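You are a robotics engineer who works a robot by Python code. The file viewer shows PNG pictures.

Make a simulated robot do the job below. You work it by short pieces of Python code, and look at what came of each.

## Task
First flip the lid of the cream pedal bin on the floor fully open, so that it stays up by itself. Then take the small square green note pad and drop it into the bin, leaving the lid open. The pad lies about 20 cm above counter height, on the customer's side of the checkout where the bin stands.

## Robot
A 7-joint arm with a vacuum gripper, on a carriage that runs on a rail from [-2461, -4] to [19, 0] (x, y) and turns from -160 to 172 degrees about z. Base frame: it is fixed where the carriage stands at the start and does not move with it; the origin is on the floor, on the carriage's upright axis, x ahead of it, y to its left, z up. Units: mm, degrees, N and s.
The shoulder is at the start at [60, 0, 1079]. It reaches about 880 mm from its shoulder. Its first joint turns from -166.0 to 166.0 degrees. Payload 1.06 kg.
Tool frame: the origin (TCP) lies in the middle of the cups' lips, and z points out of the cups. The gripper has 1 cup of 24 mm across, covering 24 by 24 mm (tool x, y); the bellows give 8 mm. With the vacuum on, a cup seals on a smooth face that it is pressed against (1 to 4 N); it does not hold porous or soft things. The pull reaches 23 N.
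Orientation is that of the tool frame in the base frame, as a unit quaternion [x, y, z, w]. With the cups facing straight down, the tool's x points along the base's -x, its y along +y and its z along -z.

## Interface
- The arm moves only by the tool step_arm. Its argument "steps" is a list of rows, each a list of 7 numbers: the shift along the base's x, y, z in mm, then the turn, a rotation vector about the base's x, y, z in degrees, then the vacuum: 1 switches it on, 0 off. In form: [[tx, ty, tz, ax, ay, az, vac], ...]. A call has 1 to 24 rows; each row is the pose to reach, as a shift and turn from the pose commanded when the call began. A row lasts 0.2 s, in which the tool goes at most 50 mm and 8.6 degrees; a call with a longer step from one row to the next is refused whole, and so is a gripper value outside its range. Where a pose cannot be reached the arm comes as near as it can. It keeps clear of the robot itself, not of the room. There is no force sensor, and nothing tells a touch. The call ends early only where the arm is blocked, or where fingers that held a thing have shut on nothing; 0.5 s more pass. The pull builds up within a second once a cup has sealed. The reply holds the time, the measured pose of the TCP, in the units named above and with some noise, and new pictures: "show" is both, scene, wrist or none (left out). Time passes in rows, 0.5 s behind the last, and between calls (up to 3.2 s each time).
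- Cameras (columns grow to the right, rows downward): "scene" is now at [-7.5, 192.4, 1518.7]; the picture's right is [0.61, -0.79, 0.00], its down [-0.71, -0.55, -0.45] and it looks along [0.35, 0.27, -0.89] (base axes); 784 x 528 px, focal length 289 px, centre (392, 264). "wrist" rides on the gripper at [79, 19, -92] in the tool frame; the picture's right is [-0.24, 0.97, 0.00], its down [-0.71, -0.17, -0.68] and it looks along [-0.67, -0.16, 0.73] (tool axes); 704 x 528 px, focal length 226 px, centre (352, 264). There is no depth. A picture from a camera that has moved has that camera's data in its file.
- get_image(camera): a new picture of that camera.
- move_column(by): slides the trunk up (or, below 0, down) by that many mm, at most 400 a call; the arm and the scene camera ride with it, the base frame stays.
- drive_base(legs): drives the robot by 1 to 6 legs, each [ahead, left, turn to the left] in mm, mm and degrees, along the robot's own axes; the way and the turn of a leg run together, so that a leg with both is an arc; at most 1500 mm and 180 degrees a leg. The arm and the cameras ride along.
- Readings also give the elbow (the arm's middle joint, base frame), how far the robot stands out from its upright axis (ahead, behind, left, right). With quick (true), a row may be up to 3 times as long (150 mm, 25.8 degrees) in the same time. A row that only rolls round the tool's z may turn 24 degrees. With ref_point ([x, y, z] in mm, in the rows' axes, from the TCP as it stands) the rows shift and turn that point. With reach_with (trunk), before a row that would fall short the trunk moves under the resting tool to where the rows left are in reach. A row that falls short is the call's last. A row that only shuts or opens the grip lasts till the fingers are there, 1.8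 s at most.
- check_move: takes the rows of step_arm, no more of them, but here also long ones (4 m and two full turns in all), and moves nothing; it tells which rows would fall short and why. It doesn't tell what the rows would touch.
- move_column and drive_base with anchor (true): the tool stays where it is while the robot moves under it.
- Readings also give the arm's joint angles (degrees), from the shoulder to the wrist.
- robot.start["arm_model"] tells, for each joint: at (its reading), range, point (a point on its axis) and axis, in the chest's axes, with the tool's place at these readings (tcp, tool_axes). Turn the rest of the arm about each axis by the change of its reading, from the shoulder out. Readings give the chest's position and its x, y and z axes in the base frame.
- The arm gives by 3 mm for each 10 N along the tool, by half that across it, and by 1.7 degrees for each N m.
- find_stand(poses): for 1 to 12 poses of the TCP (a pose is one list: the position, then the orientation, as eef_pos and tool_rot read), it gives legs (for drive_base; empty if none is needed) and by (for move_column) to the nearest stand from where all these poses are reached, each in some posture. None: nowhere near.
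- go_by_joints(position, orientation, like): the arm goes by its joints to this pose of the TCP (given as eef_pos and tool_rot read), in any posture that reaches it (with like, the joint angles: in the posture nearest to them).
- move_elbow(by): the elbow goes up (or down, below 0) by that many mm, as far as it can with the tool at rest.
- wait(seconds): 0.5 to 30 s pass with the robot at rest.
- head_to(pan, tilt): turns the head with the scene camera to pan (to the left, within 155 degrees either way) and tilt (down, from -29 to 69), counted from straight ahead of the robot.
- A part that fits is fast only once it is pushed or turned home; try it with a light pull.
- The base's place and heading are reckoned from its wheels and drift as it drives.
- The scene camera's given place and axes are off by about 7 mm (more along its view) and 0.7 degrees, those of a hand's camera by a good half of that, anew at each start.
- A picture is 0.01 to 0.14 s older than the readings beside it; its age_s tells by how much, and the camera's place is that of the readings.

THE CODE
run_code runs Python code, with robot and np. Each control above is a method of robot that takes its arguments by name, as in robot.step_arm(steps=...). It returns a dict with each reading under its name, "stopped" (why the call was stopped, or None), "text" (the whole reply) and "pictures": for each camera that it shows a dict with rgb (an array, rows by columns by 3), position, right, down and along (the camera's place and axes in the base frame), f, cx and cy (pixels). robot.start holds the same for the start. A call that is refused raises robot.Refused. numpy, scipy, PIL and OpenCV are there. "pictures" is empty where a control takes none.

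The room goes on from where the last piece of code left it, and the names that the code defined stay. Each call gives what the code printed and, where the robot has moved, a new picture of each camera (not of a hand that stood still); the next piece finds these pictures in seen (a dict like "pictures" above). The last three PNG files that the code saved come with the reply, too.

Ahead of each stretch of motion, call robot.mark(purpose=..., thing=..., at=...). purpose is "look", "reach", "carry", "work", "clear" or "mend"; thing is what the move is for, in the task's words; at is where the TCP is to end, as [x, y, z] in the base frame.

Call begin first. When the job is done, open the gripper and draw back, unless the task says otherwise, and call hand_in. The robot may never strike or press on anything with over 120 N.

Request:
begin()

```text
The code runs in /workdir/runs/start0.
clock: 0.0
eef_pos: [316.1, -12.7, 1390.6]
tool_rot: [0.0, 1.0, 0.0, 0.0]
joint angles: [3.4, -14.0, 0.4, 79.3, 0.2, 114.7, -2.9]
elbow: [16.4, 1.3, 1412.2]
trunk travel left (down, up): [-486.0, 104.0]
robot x, y, heading: [-0.5, 1.2, -0.0]
stands out: [358.0, 2671.0, 244.0, 219.0]
chest position: [-0.1, 0.0, 1078.1]
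chest axes: [[1.0, 0.0, 0.0], [0.0, 1.0, 0.0], [0.0, 0.0, 1.0]]
head pan, tilt: [37.7, 63.4]
at 0 s; pictures: scene, wrist
```

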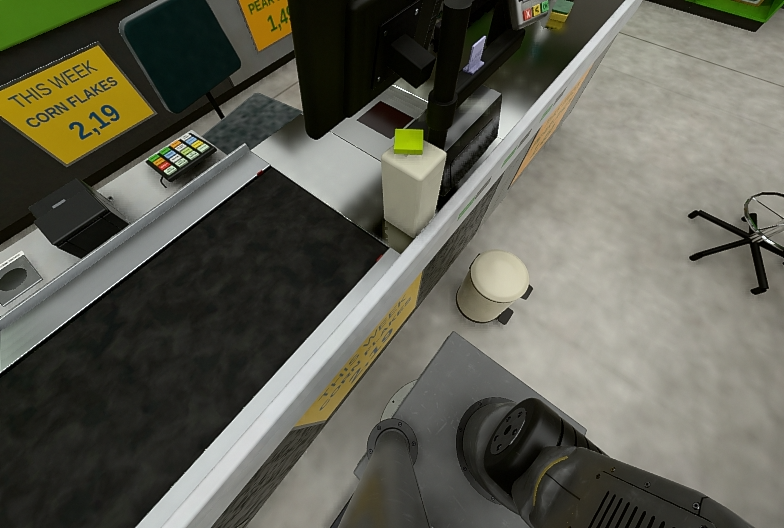

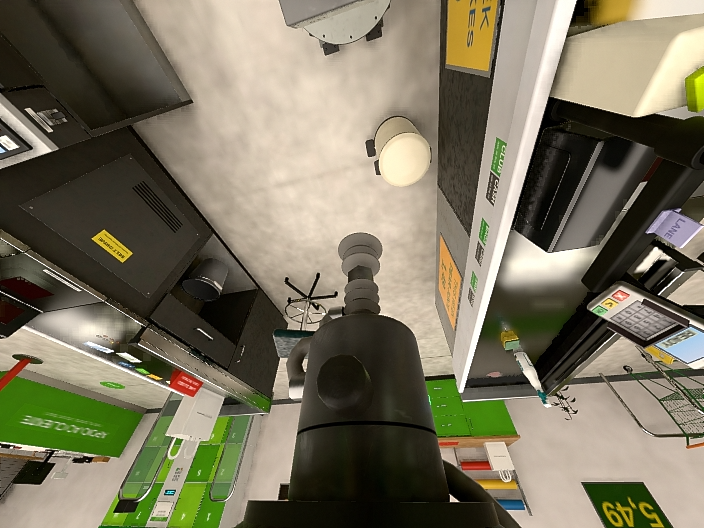

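```python
import numpy as np, cv2
from PIL import Image
s=robot.start
for k,v in s.items():
    if k!='pictures': print(k, v)
for c,p in s['pictures'].items():
    print(c,{k:v for k,v in p.items() if k!='rgb'})
def crop(p,x0,y0,x1,y1,sc,name):
    im=Image.fromarray(p['rgb'][y0:y1,x0:x1]).resize(((x1-x0)*sc,(y1-y0)*sc),Image.BICUBIC); im.save(name)
crop(s['pictures']['scene'],440,230,560,340,8,'a.png')
crop(s['pictures']['wrist'],350,100,450,200,8,'b.png')
crop(s['pictures']['scene'],360,100,480,260,6,'c.png')
```

```text
stopped None
text clock: 0.0
eef_pos: [316.1, -12.7, 1390.6]
tool_rot: [0.0, 1.0, 0.0, 0.0]
joint angles: [3.4, -14.0, 0.4, 79.3, 0.2, 114.7, -2.9]
elbow: [16.4, 1.3, 1412.2]
trunk travel left (down, up): [-486.0, 104.0]
robot x, y, heading: [-0.5, 1.2, -0.0]
stands out: [358.0, 2671.0, 244.0, 219.0]
chest position: [-0.1, 0.0, 1078.1]
chest axes: [[1.0, 0.0, 0.0], [0.0, 1.0, 0.0], [0.0, 0.0, 1.0]]
head pan, tilt: [37.7, 63.4]
clock 0.0
eef_pos [316.1, -12.7, 1390.6]
tool_rot [0.0, 1.0, 0.0, 0.0]
joint angles [3.4, -14.0, 0.4, 79.3, 0.2, 114.7, -2.9]
elbow [16.4, 1.3, 1412.2]
trunk travel left (down, up) [-486.0, 104.0]
robot x, y, heading [-0.5, 1.2, -0.0]
stands out [358.0, 2671.0, 244.0, 219.0]
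chest position [-0.1, 0.0, 1078.1]
chest axes [[1.0, 0.0, 0.0], [0.0, 1.0, 0.0], [0.0, 0.0, 1.0]]
head pan, tilt [37.7, 63.4]
arm_model {'at': [3.42, -13.98, 0.44, 79.28, 0.16, 114.71, -2.91], 'range': [[-164.0, 164.0], [-84.0, 118.0], [-147.0, 147.0], [2.0, 147.0], [-164.0, 164.0], [-115.0, 115.0], [-172.0, 172.0]], 'point': [[60.0, 0.0, -163.7], [60.0, 0.0, 0.0], [36.0, 1.4, 96.5], [15.9, 2.9, 330.5], [101.4, -1.4, 410.6], [315.9, -12.4, 509.4], [315.9, -12.4, 439.4]], 'axis': [[0.0, 0.0, -1.0], [0.0596, 0.9982, 0.0], [-0.2412, 0.0144, 0.9704], [0.0522, 0.9986, -0.0018], [0.9073, -0.0466, 0.4179], [0.051, 0.9987, 0.0007], [-0.0001, 0.0007, -1.0]], 'slides': [False, False, False, False, False, False, False], 'tcp': [315.9, -12.3, 311.4], 'tool_axes': [[-1.0, 0.0003, 0.0001], [0.0003, 1.0, 0.0007], [-0.0001, 0.0007, -1.0]]}
scene {'position': array([  -7.5,  192.4, 1518.7]), 'right': array([ 0.612 , -0.7908,  0.    ]), 'down': array([-0.707 , -0.5472, -0.448 ]), 'along': array([ 0.3543,  0.2742, -0.894 ]), 'f': 289.2, 'cx': 392.0, 'cy': 264.0, 'age_s': 0.031}
wrist {'position': array([ 237.1,    6.9, 1483.6]), 'right': array([0.2344, 0.9722, 0.0011]), 'down': array([ 0.7092, -0.1717,  0.6838]), 'along': array([ 0.6649, -0.1594, -0.7297]), 'f': 225.6, 'cx': 352.0, 'cy': 264.0, 'age_s': 0.035}
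at 0 s; pictures: a.png, b.png, c.png
```

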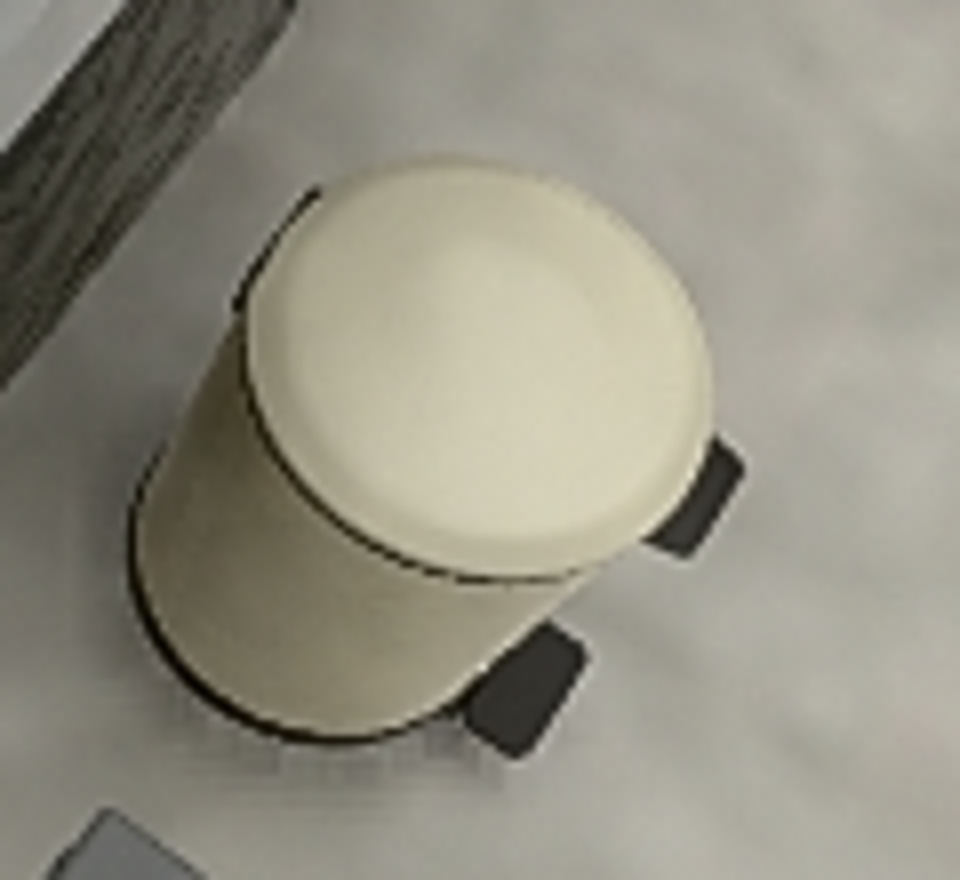

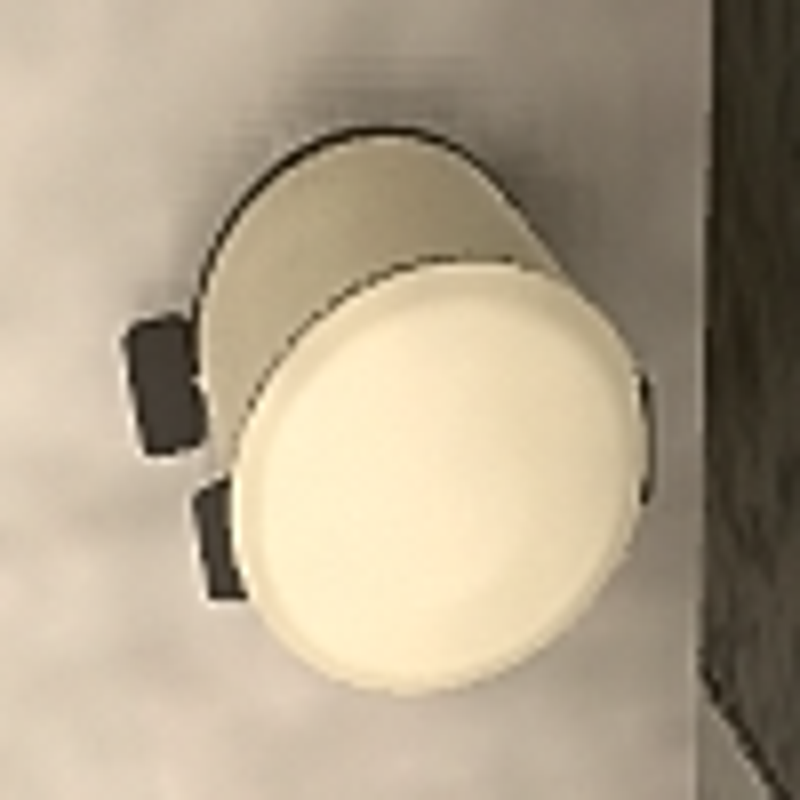

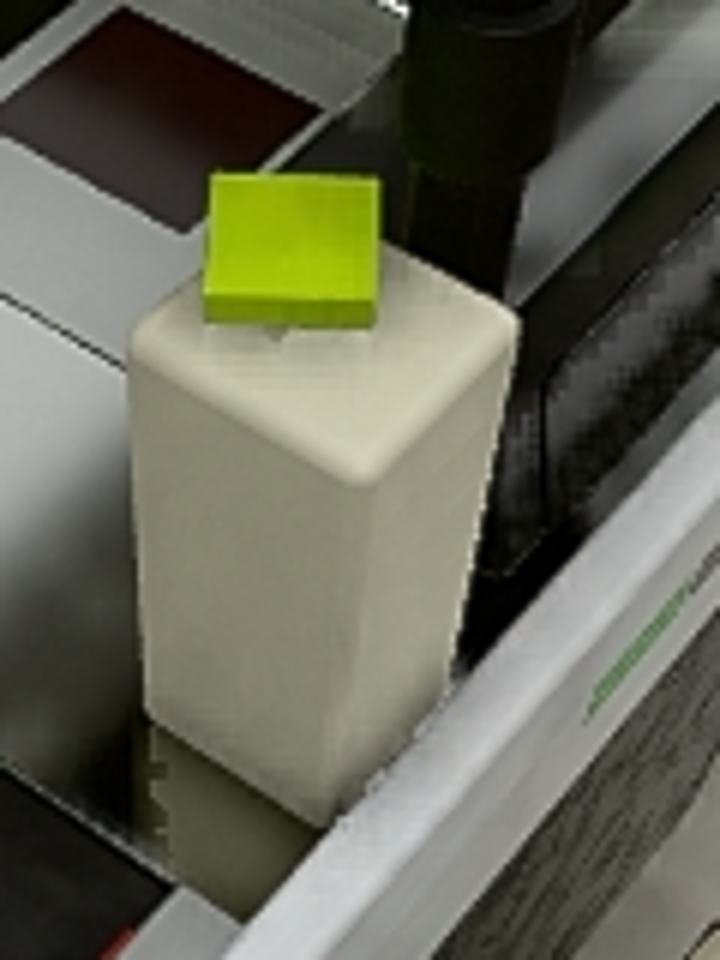

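```python
from scipy.spatial.transform import Rotation as R
from scipy.optimize import least_squares
np.set_printoptions(precision=1,suppress=True)
S0=s['pictures']['scene'];W0=s['pictures']['wrist']
def ray(p,u,v):
    d=np.array(p['along'])+np.array(p['right'])*(u-p['cx'])/p['f']+np.array(p['down'])*(v-p['cy'])/p['f']
    return np.array(p['position'],float),d/np.linalg.norm(d)
def proj(p,X):
    d=np.array(X,float)-p['position']
    z=d@p['along']
    return np.stack([p['cx']+p['f']*(d@p['right'])/z,p['cy']+p['f']*(d@p['down'])/z],-1)
def onz(p,u,v,z):
    o,d=ray(p,u,v); return o+d*(z-o[2])/d[2]
def tri(*obs):
    A=np.zeros((3,3));b=np.zeros(3)
    for p,u,v in obs:
        o,d=ray(p,u,v);M=np.eye(3)-np.outer(d,d);A+=M;b+=M@o
    X=np.linalg.solve(A,b)
    return X,[proj(p,X)-[u,v] for p,u,v in obs]
a=lambda x,y:(S0,440+x/8,230+y/8)
b=lambda x,y:(W0,350+x/8,100+y/8)
c=lambda x,y:(S0,360+x/6,100+y/6)
print('tab far',tri(a(748,467),b(210,600)))
print('tab near',tri(a(688,560),b(193,490)))
print('pedal far',tri(a(592,655),b(143,458)))
print('pedal near',tri(a(520,762),b(120,330)))
print('hinge far',tri(a(317,188),b(648,503)))
print('hinge near',tri(a(237,308),b(645,372)))
print('lid c',tri(a(480,365),b(440,478)))
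for q in [(130,540),(200,690),(330,745),(440,710)]: print(onz(*a(*q),0))
for q in [(195,330),(260,190),(380,128),(480,160)]: print(onz(*b(*q),0))
print('counter foot',onz(*b(710,100),0),onz(*b(700,660),0),onz(*a(295,0),0),onz(*a(0,390),0))
crop(W0,584,0,704,200,5,'b.png')
Image.fromarray(S0['rgb']).resize((1568,1056),Image.BICUBIC).save('a.png')
Image.fromarray(W0['rgb']).resize((1408,1056),Image.BICUBIC).save('c.png')
```

```text
tab far (array([639. ,  19.5, 504.7]), [array([-0.,  0.]), array([ 0., -0.])])
tab near (array([581.8,  20.4, 500.6]), [array([0. , 0.1]), array([0.1, 0. ])])
pedal far (array([642.9,  -4.5, 247.6]), [array([-0.,  0.]), array([ 0., -0.])])
pedal near (array([569.9,  -4.1, 231.2]), [array([0. , 0.1]), array([0.1, 0. ])])
hinge far (array([646.1, 253.7, 500.8]), [array([0.1, 0.6]), array([0.5, 0.3])])
hinge near (array([589.3, 257.1, 463.8]), [array([-0.1, -0.7]), array([-0.6, -0.4])])
lid c (array([599.8, 144.5, 518.6]), [array([0.1, 0.2]), array([0.2, 0.1])])
[648.2 248.8   0. ]
[586.1 154.6   0. ]
[606.7  66.5   0. ]
[672.7  20.1   0. ]
[644.2  47.9   0. ]
[565.6 108.1   0. ]
[548.1 194.9   0. ]
[583.8 261.6   0. ]
counter foot [585.1 418.5   0. ] [993.1 418.8   0. ] [1106.3  384.5    0. ] [687.9 383.    0. ]
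at 0 s; pictures: b.png, a.png, c.png
```

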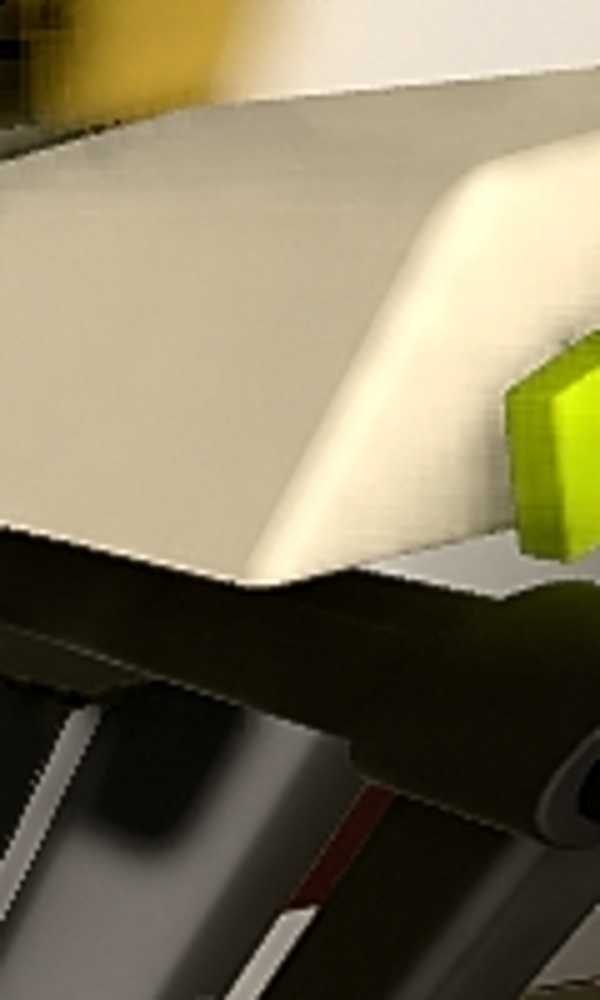

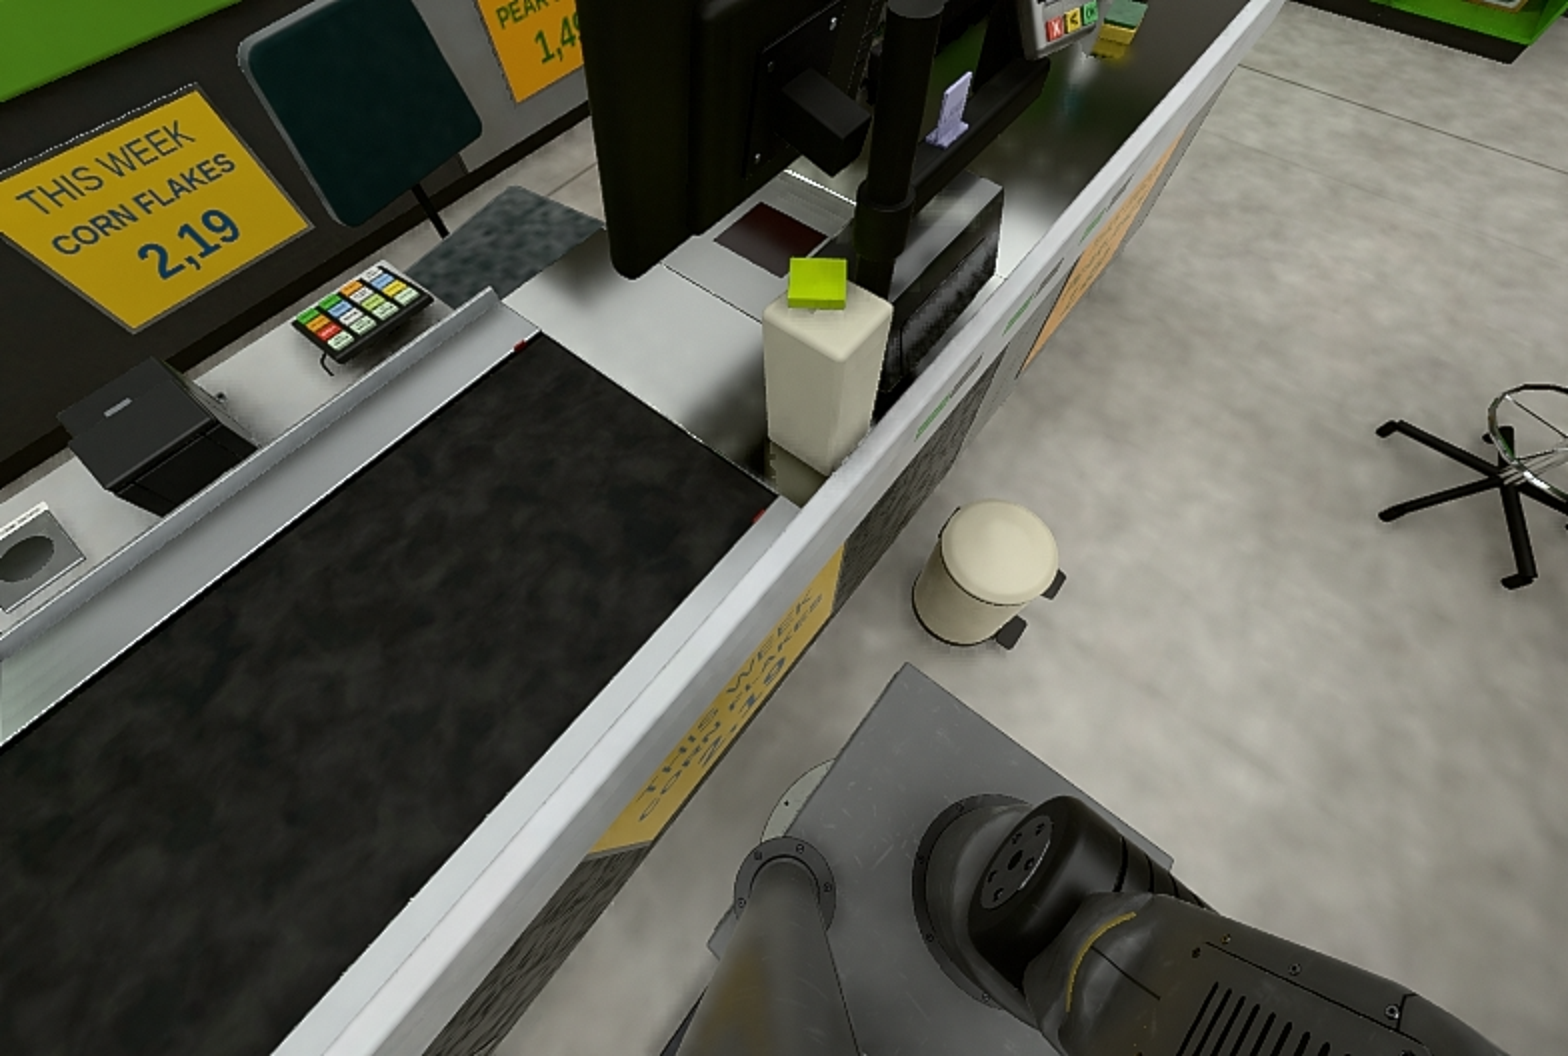

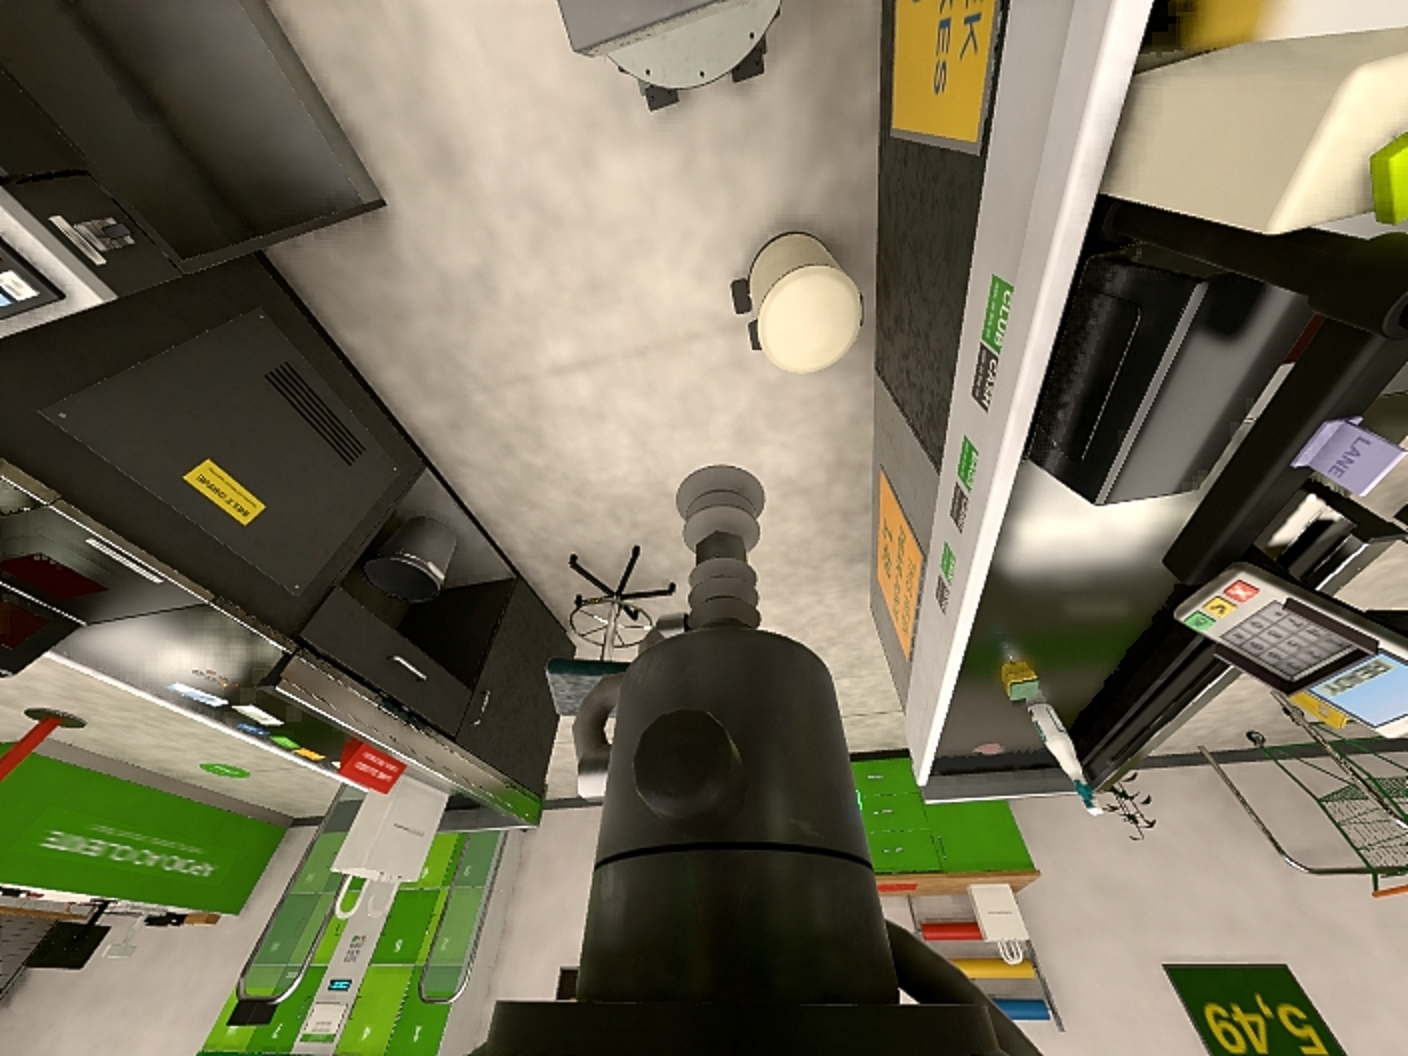

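```python
d=lambda x,y:(W0,584+x/5,y/5)
print('pad near right',tri(c(378,302),d(552,400)))
print('pad far right',tri(c(381,178),d(567,562)))
print('pad near right bot',tri(c(376,328),d(505,395)))
print('pillar near',tri(c(358,480),d(470,178)))
print('pillar right',tri(c(518,322),d(255,580)))
for z in (1060,1080,1100):
    P=np.array([onz(*c(*q),z) for q in [(211,174),(381,178),(378,302),(204,294)]]);print(z,P.mean(0),np.linalg.norm(P-np.roll(P,1,0),axis=1))
# counter rail edge
for z in (850,900,950):
    print(z,onz(S0,300,405,z),onz(S0,520,135,z),onz(W0,540,105,z),onz(W0,490,265,z))
for z in (300,330,360,400):
    print(z,'tab',onz(*a(748,467),z),onz(*a(688,560),z),onz(*b(210,600),z),onz(*b(193,490),z))
AM=s['arm_model']
def fk(q,chest=np.array([0,0,1078.1])):
    pts=np.array(AM['point'],float);ax=np.array(AM['axis'],float);ax/=np.linalg.norm(ax,axis=1)[:,None]
    Rm=np.eye(3);t=np.zeros(3);out=[]
    for i in range(7):
        out.append(Rm@pts[i]+t+chest)
        Ri=R.from_rotvec(ax[i]*np.radians(q[i]-AM['at'][i])).as_matrix()
        t=Rm@(pts[i]-Ri@pts[i])+t;Rm=Rm@Ri
    return Rm@np.array(AM['tcp'])+t+chest,Rm@np.array(AM['tool_axes']).T,np.array(out)
print(fk(s['joint angles']))
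def ori(yaw,pitch,roll=0):
    # tool z along yaw, pitched down; minimal turn from straight-down, then roll
    z=np.array([np.cos(np.radians(pitch))*np.cos(np.radians(yaw)),np.cos(np.radians(pitch))*np.sin(np.radians(yaw)),-np.sin(np.radians(pitch))])
    v=np.cross([0,0,-1],z);ang=np.arccos(-z[2])
    r0=R.from_rotvec(v/max(np.linalg.norm(v),1e-9)*ang)
    return R.from_rotvec(z*np.radians(roll))*r0*R.from_quat([0,1,0,0])
for yaw,pitch in [(45,20),(55,20),(60,25),(70,25)]:
  for roll in (0,45,90):
    o=ori(yaw,pitch,roll);q=list(o.as_quat())
    r=robot.find_stand(poses=[[690,10,310]+q,[690,100,500]+q,[680,320,570]+q])
    print(yaw,pitch,roll,o.apply([79,19,-92]),r['text'] if r else r)
```

```text
pad near right (array([ 358.8,  403.8, 1137.4]), [array([0.2, 2.1]), array([3.3, 1.5])])
pad far right (array([ 399.1,  431.3, 1140.6]), [array([0.2, 2.9]), array([4.4, 2. ])])
pad near right bot (array([ 358.4,  403.1, 1127.7]), [array([0.2, 2.2]), array([3.4, 1.6])])
pillar near (array([ 312.9,  376.7, 1118.1]), [array([0.2, 2.1]), array([3.3, 1.5])])
pillar right (array([ 391.7,  371.7, 1123. ]), [array([0.1, 2.5]), array([3.2, 1.7])])
1060 [ 447.4  496.1 1060. ] [64.8 65.5 66.7 64.2]
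1080 [ 427.6  482.8 1080. ] [61.9 62.7 63.8 61.4]
1100 [ 407.7  469.6 1100. ] [59.1 59.8 60.9 58.6]
850 [-118.8  348.1  850. ] [898.5 354.5 850. ] [425.7 410.8 850. ] [945.3 386.1 850. ]
900 [-110.4  336.4  900. ] [830.8 342.4 900. ] [410.8 378.9 900. ] [889.4 356.2 900. ]
950 [-102.1  324.8  950. ] [763.  330.3 950. ] [395.9 347.  950. ] [833.5 326.3 950. ]
300 tab [769.6 -15.4 300. ] [698.1 -13.3 300. ] [723.1  22.1 300. ] [652.  23. 300.]
330 tab [750.5 -10.2 330. ] [680.7  -8.3 330. ] [710.7  21.7 330. ] [641.4  22.6 330. ]
360 tab [731.4  -5.1 360. ] [663.3  -3.2 360. ] [698.4  21.3 360. ] [630.9  22.2 360. ]
400 tab [705.9   1.7 400. ] [640.2   3.6 400. ] [682.   20.8 400. ] [616.9  21.6 400. ]
(array([ 315.8,  -12.3, 1389.5]), array([[-1.,  0.,  0.],
       [ 0.,  1.,  0.],
       [-0.,  0., -1.]]), array([[  60. ,    0. ,  914.4],
       [  60. ,    0. , 1078.1],
       [  36. ,    1.4, 1174.6],
       [  15.8,    2.9, 1408.6],
       [ 101.3,   -1.5, 1488.7],
       [ 315.8,  -12.6, 1587.5],
       [ 315.8,  -12.5, 1517.5]]))
45 20 0 [-120.4  -22.4   -8.4] legs: [[16.5, 0.0, 0.0]]
by: -400.0
45 20 45 [-112.4   -0.7   49.3] legs: [[16.5, 0.0, 0.0]]
by: -400.0
45 20 90 [-74.4 -14.4  96.6] legs: [[16.5, 0.0, 0.0]]
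by: -400.0
55 20 0 [-117.4  -35.8    3.5] legs: [[16.5, 0.0, 0.0]]
by: -400.0
55 20 45 [-104.3  -19.    61.9] legs: [[16.5, 0.0, 0.0]]
by: -400.0
55 20 90 [-59.1 -32.6 102.5] legs: [[16.5, 0.0, 0.0]]
by: -400.0
60 25 0 [-114.   -41.7   18. ] legs: [[16.5, 0.0, 0.0]]
by: -400.0
60 25 45 [-95.3 -22.3  74. ] legs: [[16.5, 0.0, 0.0]]
by: -400.0
60 25 90 [-45.2 -32.2 109.5] legs: [[16.5, 0.0, 0.0]]
by: -400.0
70 25 0 [-105.7  -54.4   30.6] legs: [[16.5, 0.0, 0.0]]
by: -400.0
70 25 45 [-80.9 -36.5  84.7] legs: [[16.5, 0.0, 0.0]]
by: -400.0
70 25 90 [-25.5 -43.2 112.1] legs: [[16.5, 0.0, 0.0]]
by: -400.0
at 0 s; pictures: scene, wrist
```

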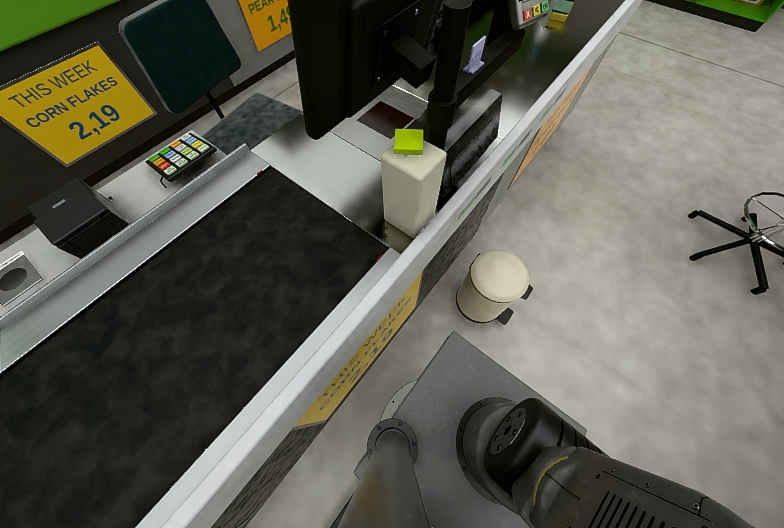

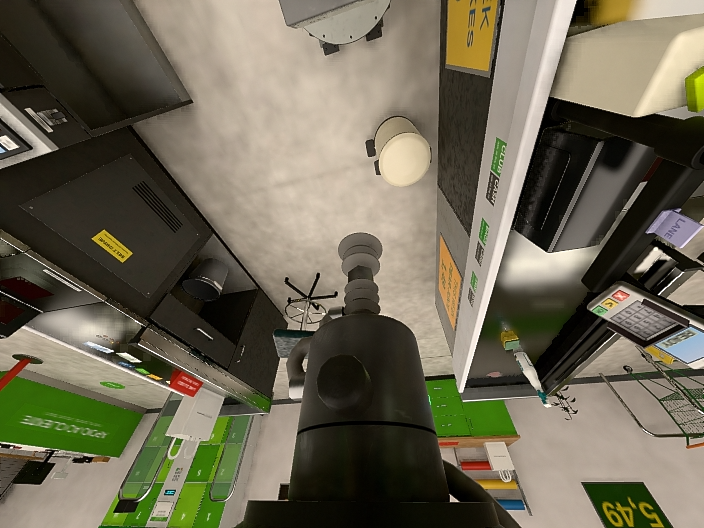

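```python
def snap(cam,n=4):
    ps=[];rs=[]
    for i in range(n):
        r=robot.get_image(camera=cam);ps.append(r['pictures'][cam]);rs.append(r)
    p=dict(ps[-1]);p['rgb']=np.round(np.mean([x['rgb'] for x in ps],0)).astype(np.uint8)
    for k in ('position','right','down','along'): p[k]=np.mean([x[k] for x in ps],0)
    p['cam']=cam;p['r']={k:v for k,v in rs[-1].items() if k!='pictures'}
    return p
S0['cam']='scene';W0['cam']='wrist'
robot.mark(purpose='reach',thing='lid of the cream pedal bin',at=[316,-13,991])
r=robot.move_column(by=-400);print(r['text'])
S1=snap('scene',1);W1=snap('wrist',1)
for p in (S1,W1): print({k:v for k,v in p.items() if k!='rgb'})
```

```text
clock: 5.3
eef_pos: [316.4, -12.5, 991.5]
tool_rot: [0.0, 1.0, 0.0, 0.0]
joint angles: [3.6, -13.9, 0.5, 79.1, 0.2, 114.9, -3.0]
elbow: [14.9, 3.5, 1010.0]
trunk travel left (down, up): [-86.0, 504.0]
robot x, y, heading: [-0.5, 1.2, -0.0]
stands out: [358.0, 2671.0, 244.0, 219.0]
chest position: [-0.4, -0.6, 678.7]
chest axes: [[1.0, 0.0, 0.0], [0.0, 1.0, 0.0], [0.0, 0.0, 1.0]]
head pan, tilt: [37.7, 63.4]
{'position': array([  -7.5,  192.4, 1118.7]), 'right': array([ 0.6, -0.8,  0. ]), 'down': array([-0.7, -0.5, -0.4]), 'along': array([ 0.4,  0.3, -0.9]), 'f': 289.2, 'cx': 392.0, 'cy': 264.0, 'age_s': 0.032, 'cam': 'scene', 'r': {'stopped': None, 'text': 'taken', 'taken': ''}}
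{'position': array([ 235.9,    6.3, 1083. ]), 'right': array([0.2, 1. , 0. ]), 'down': array([ 0.7, -0.2,  0.7]), 'along': array([ 0.7, -0.2, -0.7]), 'f': 225.6, 'cx': 352.0, 'cy': 264.0, 'age_s': 0.036, 'cam': 'wrist', 'r': {'stopped': None, 'text': 'taken', 'taken': ''}}
at 5 s; pictures: scene, wrist
```

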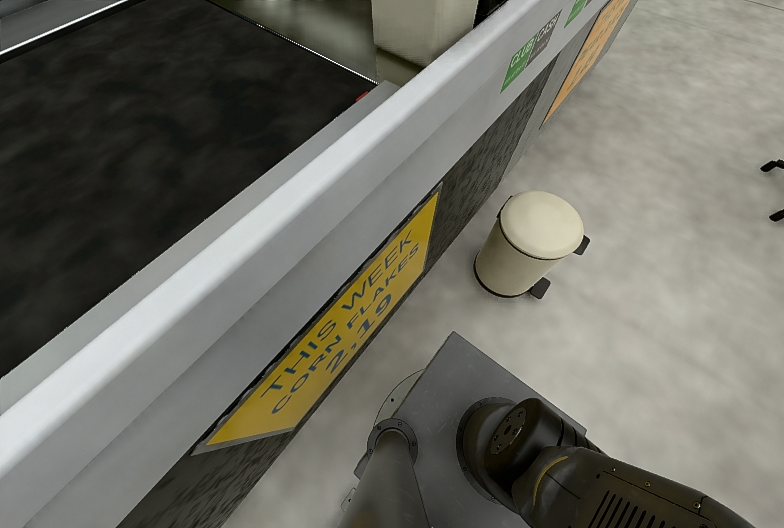

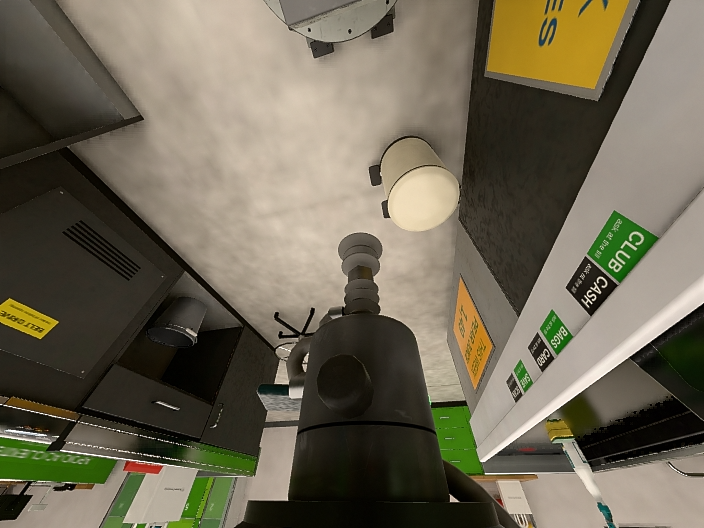

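```python
S1=snap('scene',6);W1=snap('wrist',6)
crop(S1,465,180,600,310,8,'a.png')
crop(W1,360,125,470,240,8,'b.png')
im=Image.new('RGB',(1568,2112));im.paste(Image.fromarray(S1['rgb']).resize((1568,1056),Image.BICUBIC),(0,0));im.paste(Image.fromarray(W1['rgb']).resize((1408,1056),Image.BICUBIC),(0,1056));im.save('c.png')
```

```text
at 5 s; pictures: a.png, b.png
```

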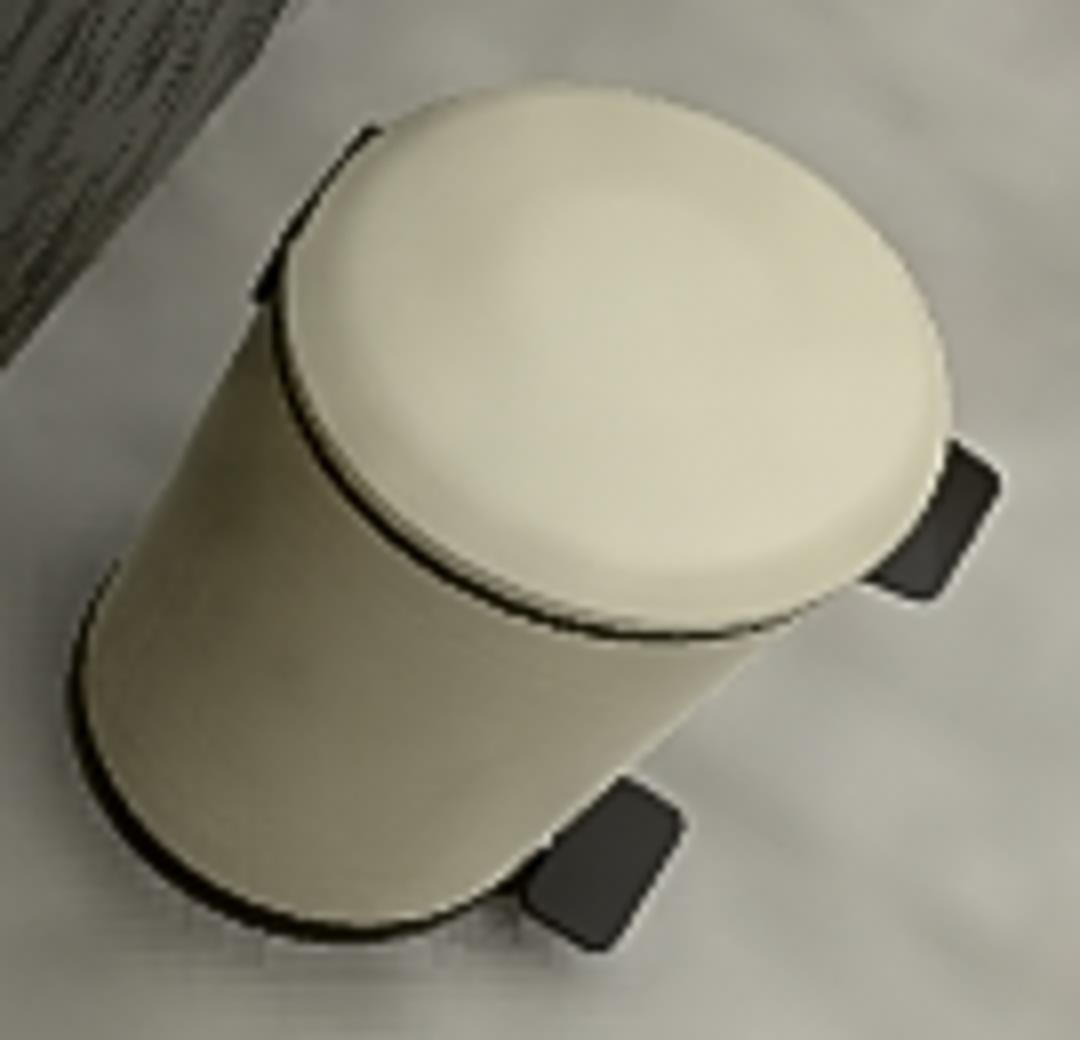

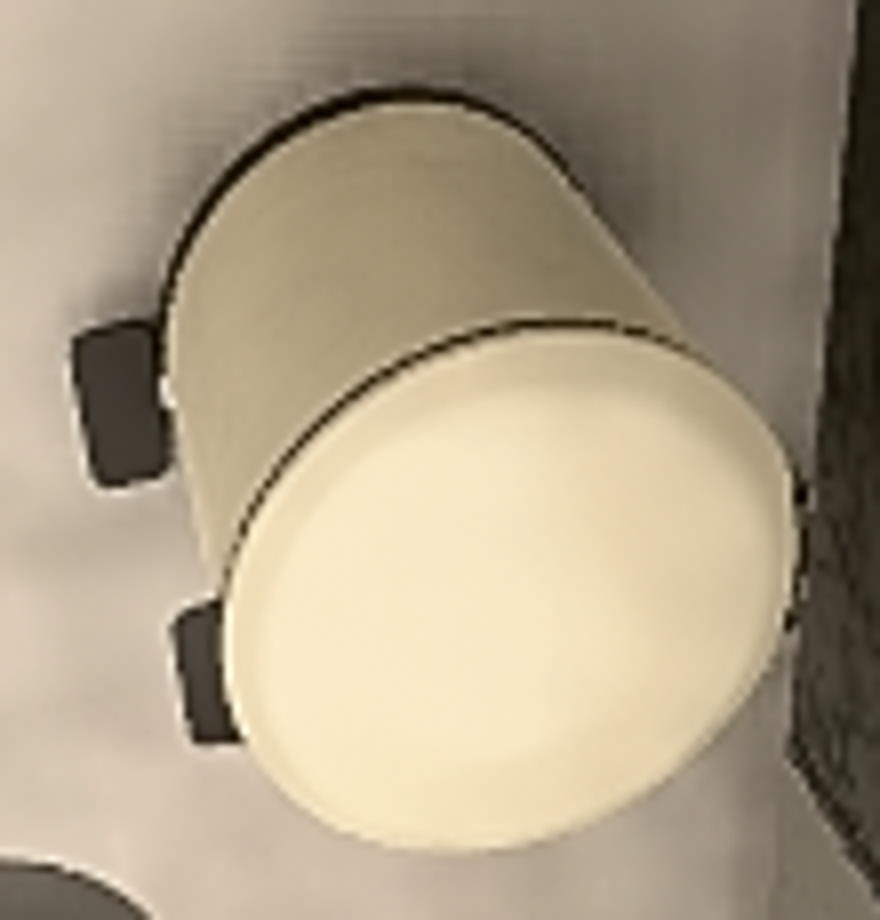

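```python
Image.fromarray(S1['rgb']).resize((1568,1056),Image.BICUBIC).save('a.png');Image.fromarray(W1['rgb']).resize((1408,1056),Image.BICUBIC).save('b.png')
a1=lambda x,y:(S1,465+x/8,180+y/8)
b1=lambda x,y:(W1,360+x/8,125+y/8)
print('tab far',tri(a(748,467),a1(1005,482)),tri(b(210,600),b1(193,745)))
print('tab near',tri(a(688,560),a1(930,605)),tri(b(193,490),b1(168,618)))
print('pedal far',tri(a(592,655),a1(690,820)),tri(b(143,458),b1(95,492)))
print('pedal near',tri(a(520,762),a1(603,958)),tri(b(120,330),b1(67,335)))
```

```text
tab far (array([734.3,  -6.5, 355.1]), [array([0.1, 0.1]), array([-0.2, -0.1])]) (array([698.6,  19.1, 359.7]), [array([-0.4,  0.1]), array([ 0.6, -0.1])])
tab near (array([668.8,  -5.4, 350.2]), [array([0.1, 0.1]), array([-0.2, -0.1])]) (array([628.6,  18.7, 366.6]), [array([-0.7,  0.2]), array([ 1. , -0.2])])
pedal far (array([752.4, -38. ,  33.5]), [array([0. , 0.1]), array([-0.1, -0.1])]) (array([699.9,  -8.1,  73.7]), [array([-0.3,  0. ]), array([ 0.4, -0.1])])
pedal near (array([663.4, -36.5,  22.6]), [array([0.1, 0.2]), array([-0.2, -0.2])]) (array([618.5,  -7.8,  46.9]), [array([-0.3,  0. ]), array([ 0.4, -0.1])])
at 5 s; pictures: a.png, b.png
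```

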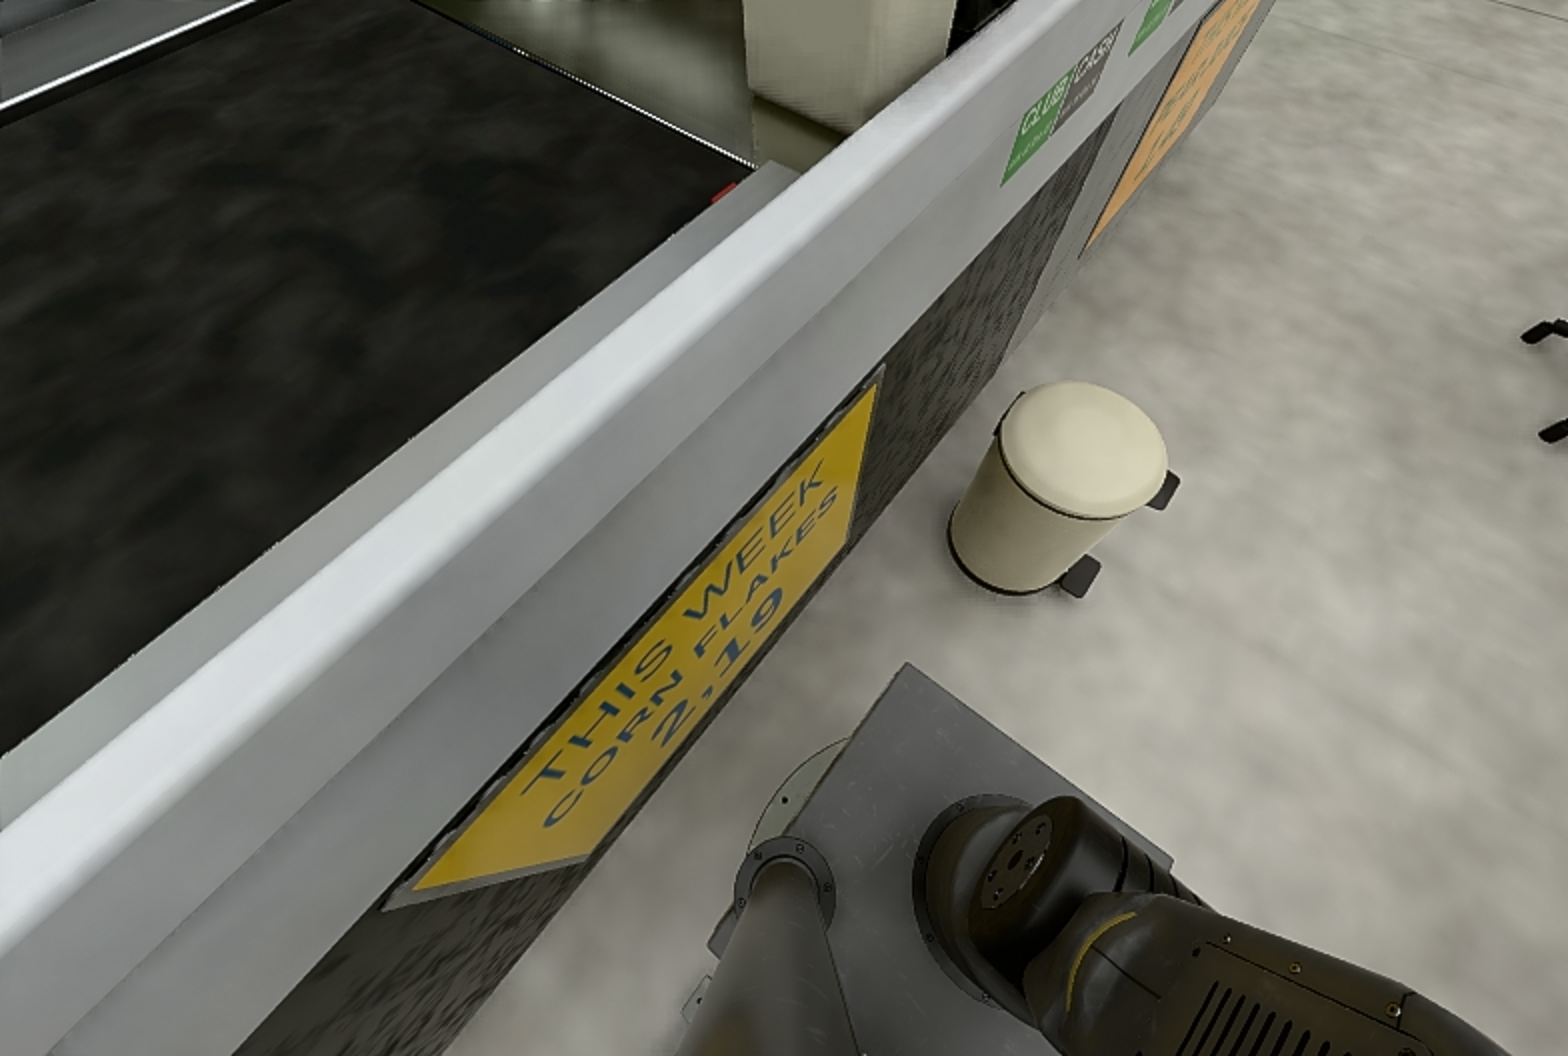

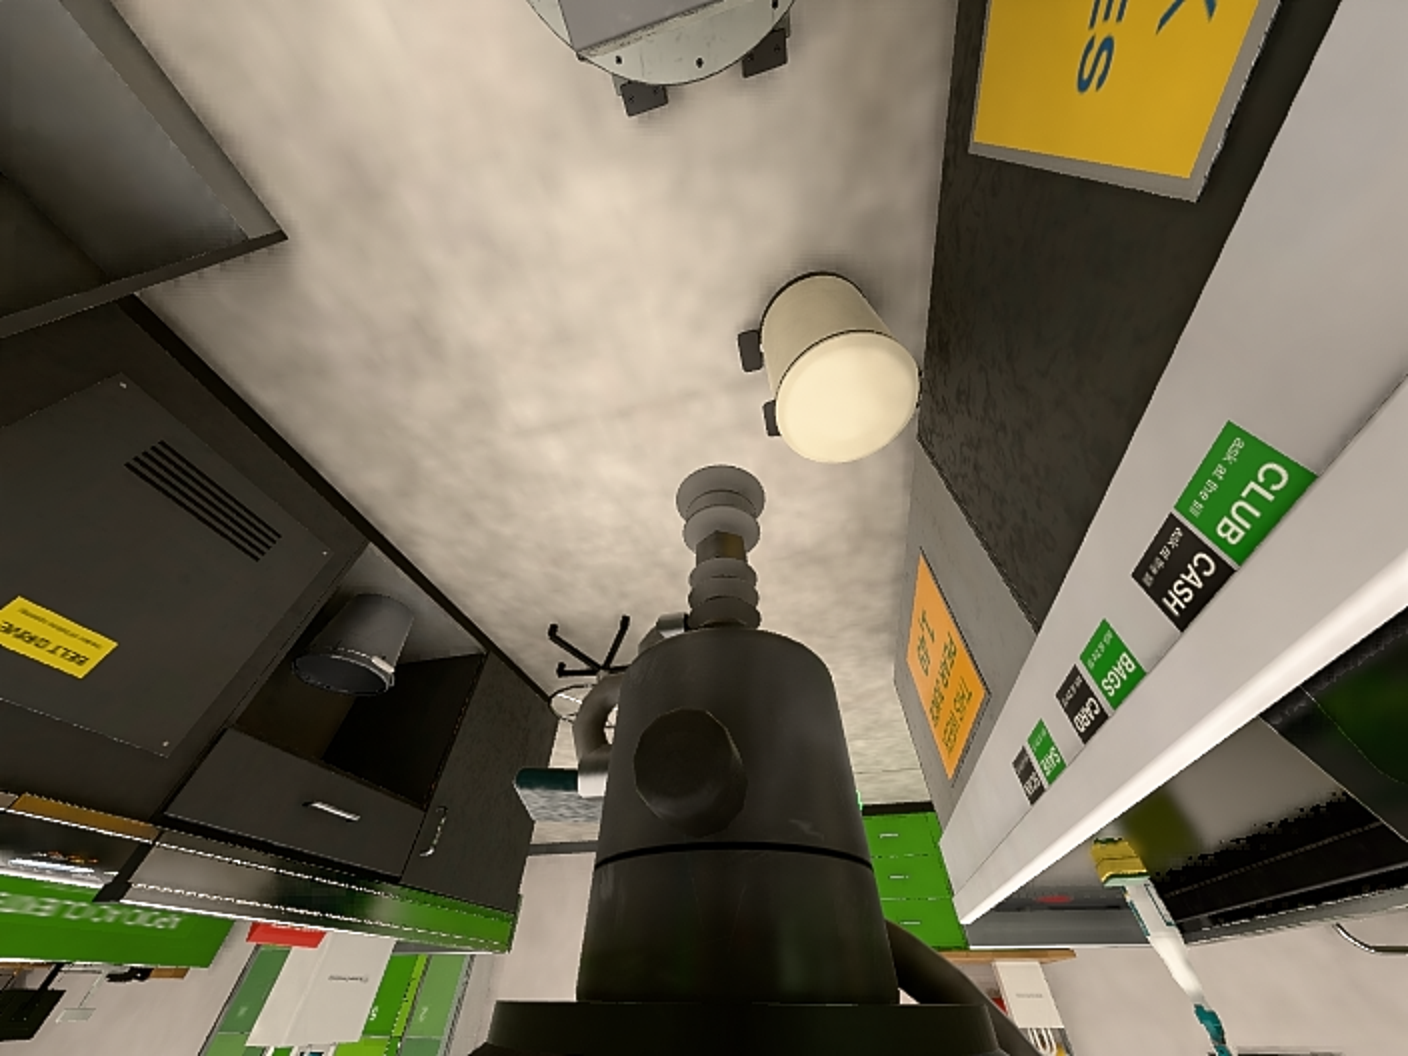

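```python
h=lambda p,x,y:(p,x/2,y/2)
LM={
'tabF':[a(748,467),a1(1005,482),b(210,600),b1(193,745)],
'tabN':[a(688,560),a1(930,605),b(193,490),b1(168,618)],
'pedF':[a(592,655),a1(690,820),b(143,458),b1(95,492)],
'pedN':[a(520,762),a1(603,958),b(120,330),b1(67,335)],
'padNR':[c(378,302),d(552,400)],'padFR':[c(381,178),d(567,562)],'padNRb':[c(376,328),d(505,395)],
'club_b':[h(S1,1002,187),h(W1,1229,421),h(W0,992,275),h(S0,916,440)],
'club_t':[h(S1,1025,112),h(W1,1316,475),h(W0,1014,287)],
'post_t':[h(S1,877,383),h(W1,1189,178)],
'post_b':[h(S1,848,541),h(W1,974,142),h(W0,893,128),h(S0,832,614)],
'panel':[h(W1,918,438),h(W0,875,368),h(S1,993,377)],
'orange':[h(W1,920,552),h(W0,882,468),h(S1,1086,250),h(S0,1025,370)],
'cnr':[h(W0,386,204),h(W1,288,237)],
'scr1':[h(W0,261,317),h(W1,123,385)],'scr2':[h(W0,297,587),h(W1,166,744)],
'railend':[h(W0,922,786),h(W1,966,924)],
'rf':[h(W0,650,111),h(W1,629,116)],'rf2':[h(W0,764,73),h(W1,786,64)],
'wheel1':[h(S0,1384,431),h(S1,1529,338),h(W0,636,550),h(W1,625,619)],
'wheel2':[h(S0,1386,516),h(S1,1546,436),h(W0,574,559),h(W1,553,629)],
}
lsd=cv2.createLineSegmentDetector()
def lines(p,minlen=35):
    g=cv2.cvtColor(p['rgb'],cv2.COLOR_RGB2GRAY);L=lsd.detect(g)[0].reshape(-1,4)+0.5
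    out=[]
    for l in L:
        ln=np.hypot(l[2]-l[0],l[3]-l[1])
        if ln<minlen: continue
        mx,my=(l[0]+l[2])/2,(l[1]+l[3])/2
        if p['cam']=='wrist' and 240<mx<510 and my>300 and (mx<450 or my>450): continue
        if p['cam']=='scene' and mx>335 and my>390: continue
        d1=ray(p,l[0],l[1])[1];d2=ray(p,l[2],l[3])[1];n=np.cross(d1,d2);n/=np.linalg.norm(n)
        k=np.argsort(abs(n))
        if abs(n[k[0]])<0.035 and abs(n[k[1]])>0.08: out.append((p,l,k[0]))
    return out
def corr(p,x):
    m=x[0:6] if p['cam']=='scene' else x[6:12]
    B=np.array([p['right'],p['down'],p['along']]).T
    u,_,vt=np.linalg.svd(B);B=u@vt
    B2=B@R.from_rotvec(np.radians(m[:3])).as_matrix()
    q=dict(p);q['position']=p['position']+B@m[3:];q['right'],q['down'],q['along']=B2.T
    q['f']=p['f']*(1+0.01*(x[13] if p['cam']=='scene' else x[14]))
    return q
LN=sum([lines(p) for p in (S0,S1,W0,W1)],[]);print(len(LN))
def BA(LM,LN,fs=0.3,extra=None,verbose=True):
    names=list(LM);X0=np.array([tri(*LM[n])[0] for n in names])
    def res(x):
        cache={}
        def C(p):
            if id(p) not in cache: cache[id(p)]=corr(p,x)
            return cache[id(p)]
        r=[x[0:3]/0.7,x[3:6]/[7,7,12],x[6:9]/0.4,x[9:12]/[4,4,6],[x[12]/2],x[13:15]/fs]
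        X=x[15:].reshape(-1,3)
        for n,P in zip(names,X):
            for p,u,v in LM[n]: r.append((proj(C(p),P)-[u,v])/0.4)
        D=R.from_rotvec([0,0,np.radians(x[12])]).as_matrix().T
        for p,l,k in LN:
            q=C(p);m=ray(q,(l[0]+l[2])/2,(l[1]+l[3])/2)[1];n=np.cross(m,D[k])
            nn=np.array([n@q['right'],n@q['down']]);nn/=np.linalg.norm(nn)
            r.append([nn@(l[2:]-l[:2])/2/0.2])
        if extra: r.append(extra(x,C,dict(zip(names,X))))
        return np.concatenate(r)
    o=least_squares(res,np.r_[np.zeros(15),X0.ravel()],loss='soft_l1',x_scale='jac')
    X=dict(zip(names,o.x[15:].reshape(-1,3)));sd=np.sqrt(np.diag(np.linalg.inv(o.jac.T@o.jac)))
    if verbose:
        print('cost',o.cost,len(o.fun));print(np.round(o.x[:15],2).tolist());print(np.round(sd[:15],2).tolist())
        for i,n in enumerate(names): print(n,X[n],sd[15+3*i:18+3*i],[round(float(np.linalg.norm(proj(corr(p,o.x),X[n])-[u,v])),1) for p,u,v in LM[n]])
    return o.x[:15],X
cal,X=BA(LM,LN)
crop(W1,325,220,395,330,10,'a.png')
```

```text
296
cost 494.22239834241054 435
[-0.63, -0.74, -0.21, 0.04, 1.69, 6.62, -0.56, -0.53, -0.12, 0.14, 0.61, -1.26, -0.27, 0.02, -0.04]
[0.05, 0.2, 0.38, 4.11, 3.95, 5.71, 0.03, 0.3, 0.31, 3.59, 3.64, 5.41, 0.42, 0.23, 0.09]
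tabF [708.8   6.5 356.1] [5.6 5.5 7.1] [0.2, 0.3, 0.4, 0.3]
tabN [642.7   6.9 354.1] [5.3 5.1 6.8] [0.1, 0.1, 0.4, 0.2]
pedF [722.8 -24.2  40.6] [6.2 5.7 9.4] [0.3, 0.1, 0.1, 0.4]
pedN [631.5 -22.8  37.1] [5.9 5.2 9.7] [0.1, 0.1, 0.2, 0.2]
padNR [ 367.6  418.5 1114.4] [5.3 4.4 5.3] [0.3, 0.2]
padFR [ 410.5  448.  1115.8] [5.4 4.6 5.3] [0.6, 0.3]
padNRb [ 367.4  418.  1103.7] [5.3 4.3 5.3] [0.0, 0.0]
club_b [509.7 353.7 774.8] [5.2 4.6 5.2] [0.7, 1.2, 0.2, 0.9]
club_t [507.2 355.1 839.6] [5.2 4.7 5.1] [0.4, 2.0, 1.0]
post_t [376.4 374.  620.7] [5.1 4.3 5.6] [0.1, 0.1]
post_b [374.4 368.  225.6] [5.2 4.4 7.4] [0.2, 0.2, 0.5, 0.3]
panel [974.  378.2  84.8] [ 8.3  7.4 10.2] [1.2, 0.1, 1.3]
orange [1276.3  364.7  224.1] [18.8  9.6 13.7] [1.5, 1.2, 0.1, 2.4]
cnr [ 230.9 -900.5  -16.9] [ 8.4 11.9 15.5] [0.2, 0.2]
scr1 [  363.9 -1268.7   215.3] [10.8 12.9 10.3] [0.5, 0.3]
scr2 [  884.2 -1264.9   739.5] [11.9 12.6  6.4] [0.5, 0.3]
railend [2286.   356.4  913.7] [17.4 16.3  5.7] [0.1, 0.1]
rf [ 226.6 -135.7    2.4] [ 4.8  9.4 69.7] [0.0, 0.0]
rf2 [229.2 140.4  13.8] [ 4.6  8.5 65. ] [0.2, 0.1]
wheel1 [2002.  -618.9  -17.3] [17.5 15.8 11.7] [0.4, 0.7, 25.2, 27.3]
wheel2 [1723.8 -721.3  -40. ] [52.4 30.8 35.9] [1.6, 0.4, 30.6, 36.3]
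at 5 s; pictures: a.png
```

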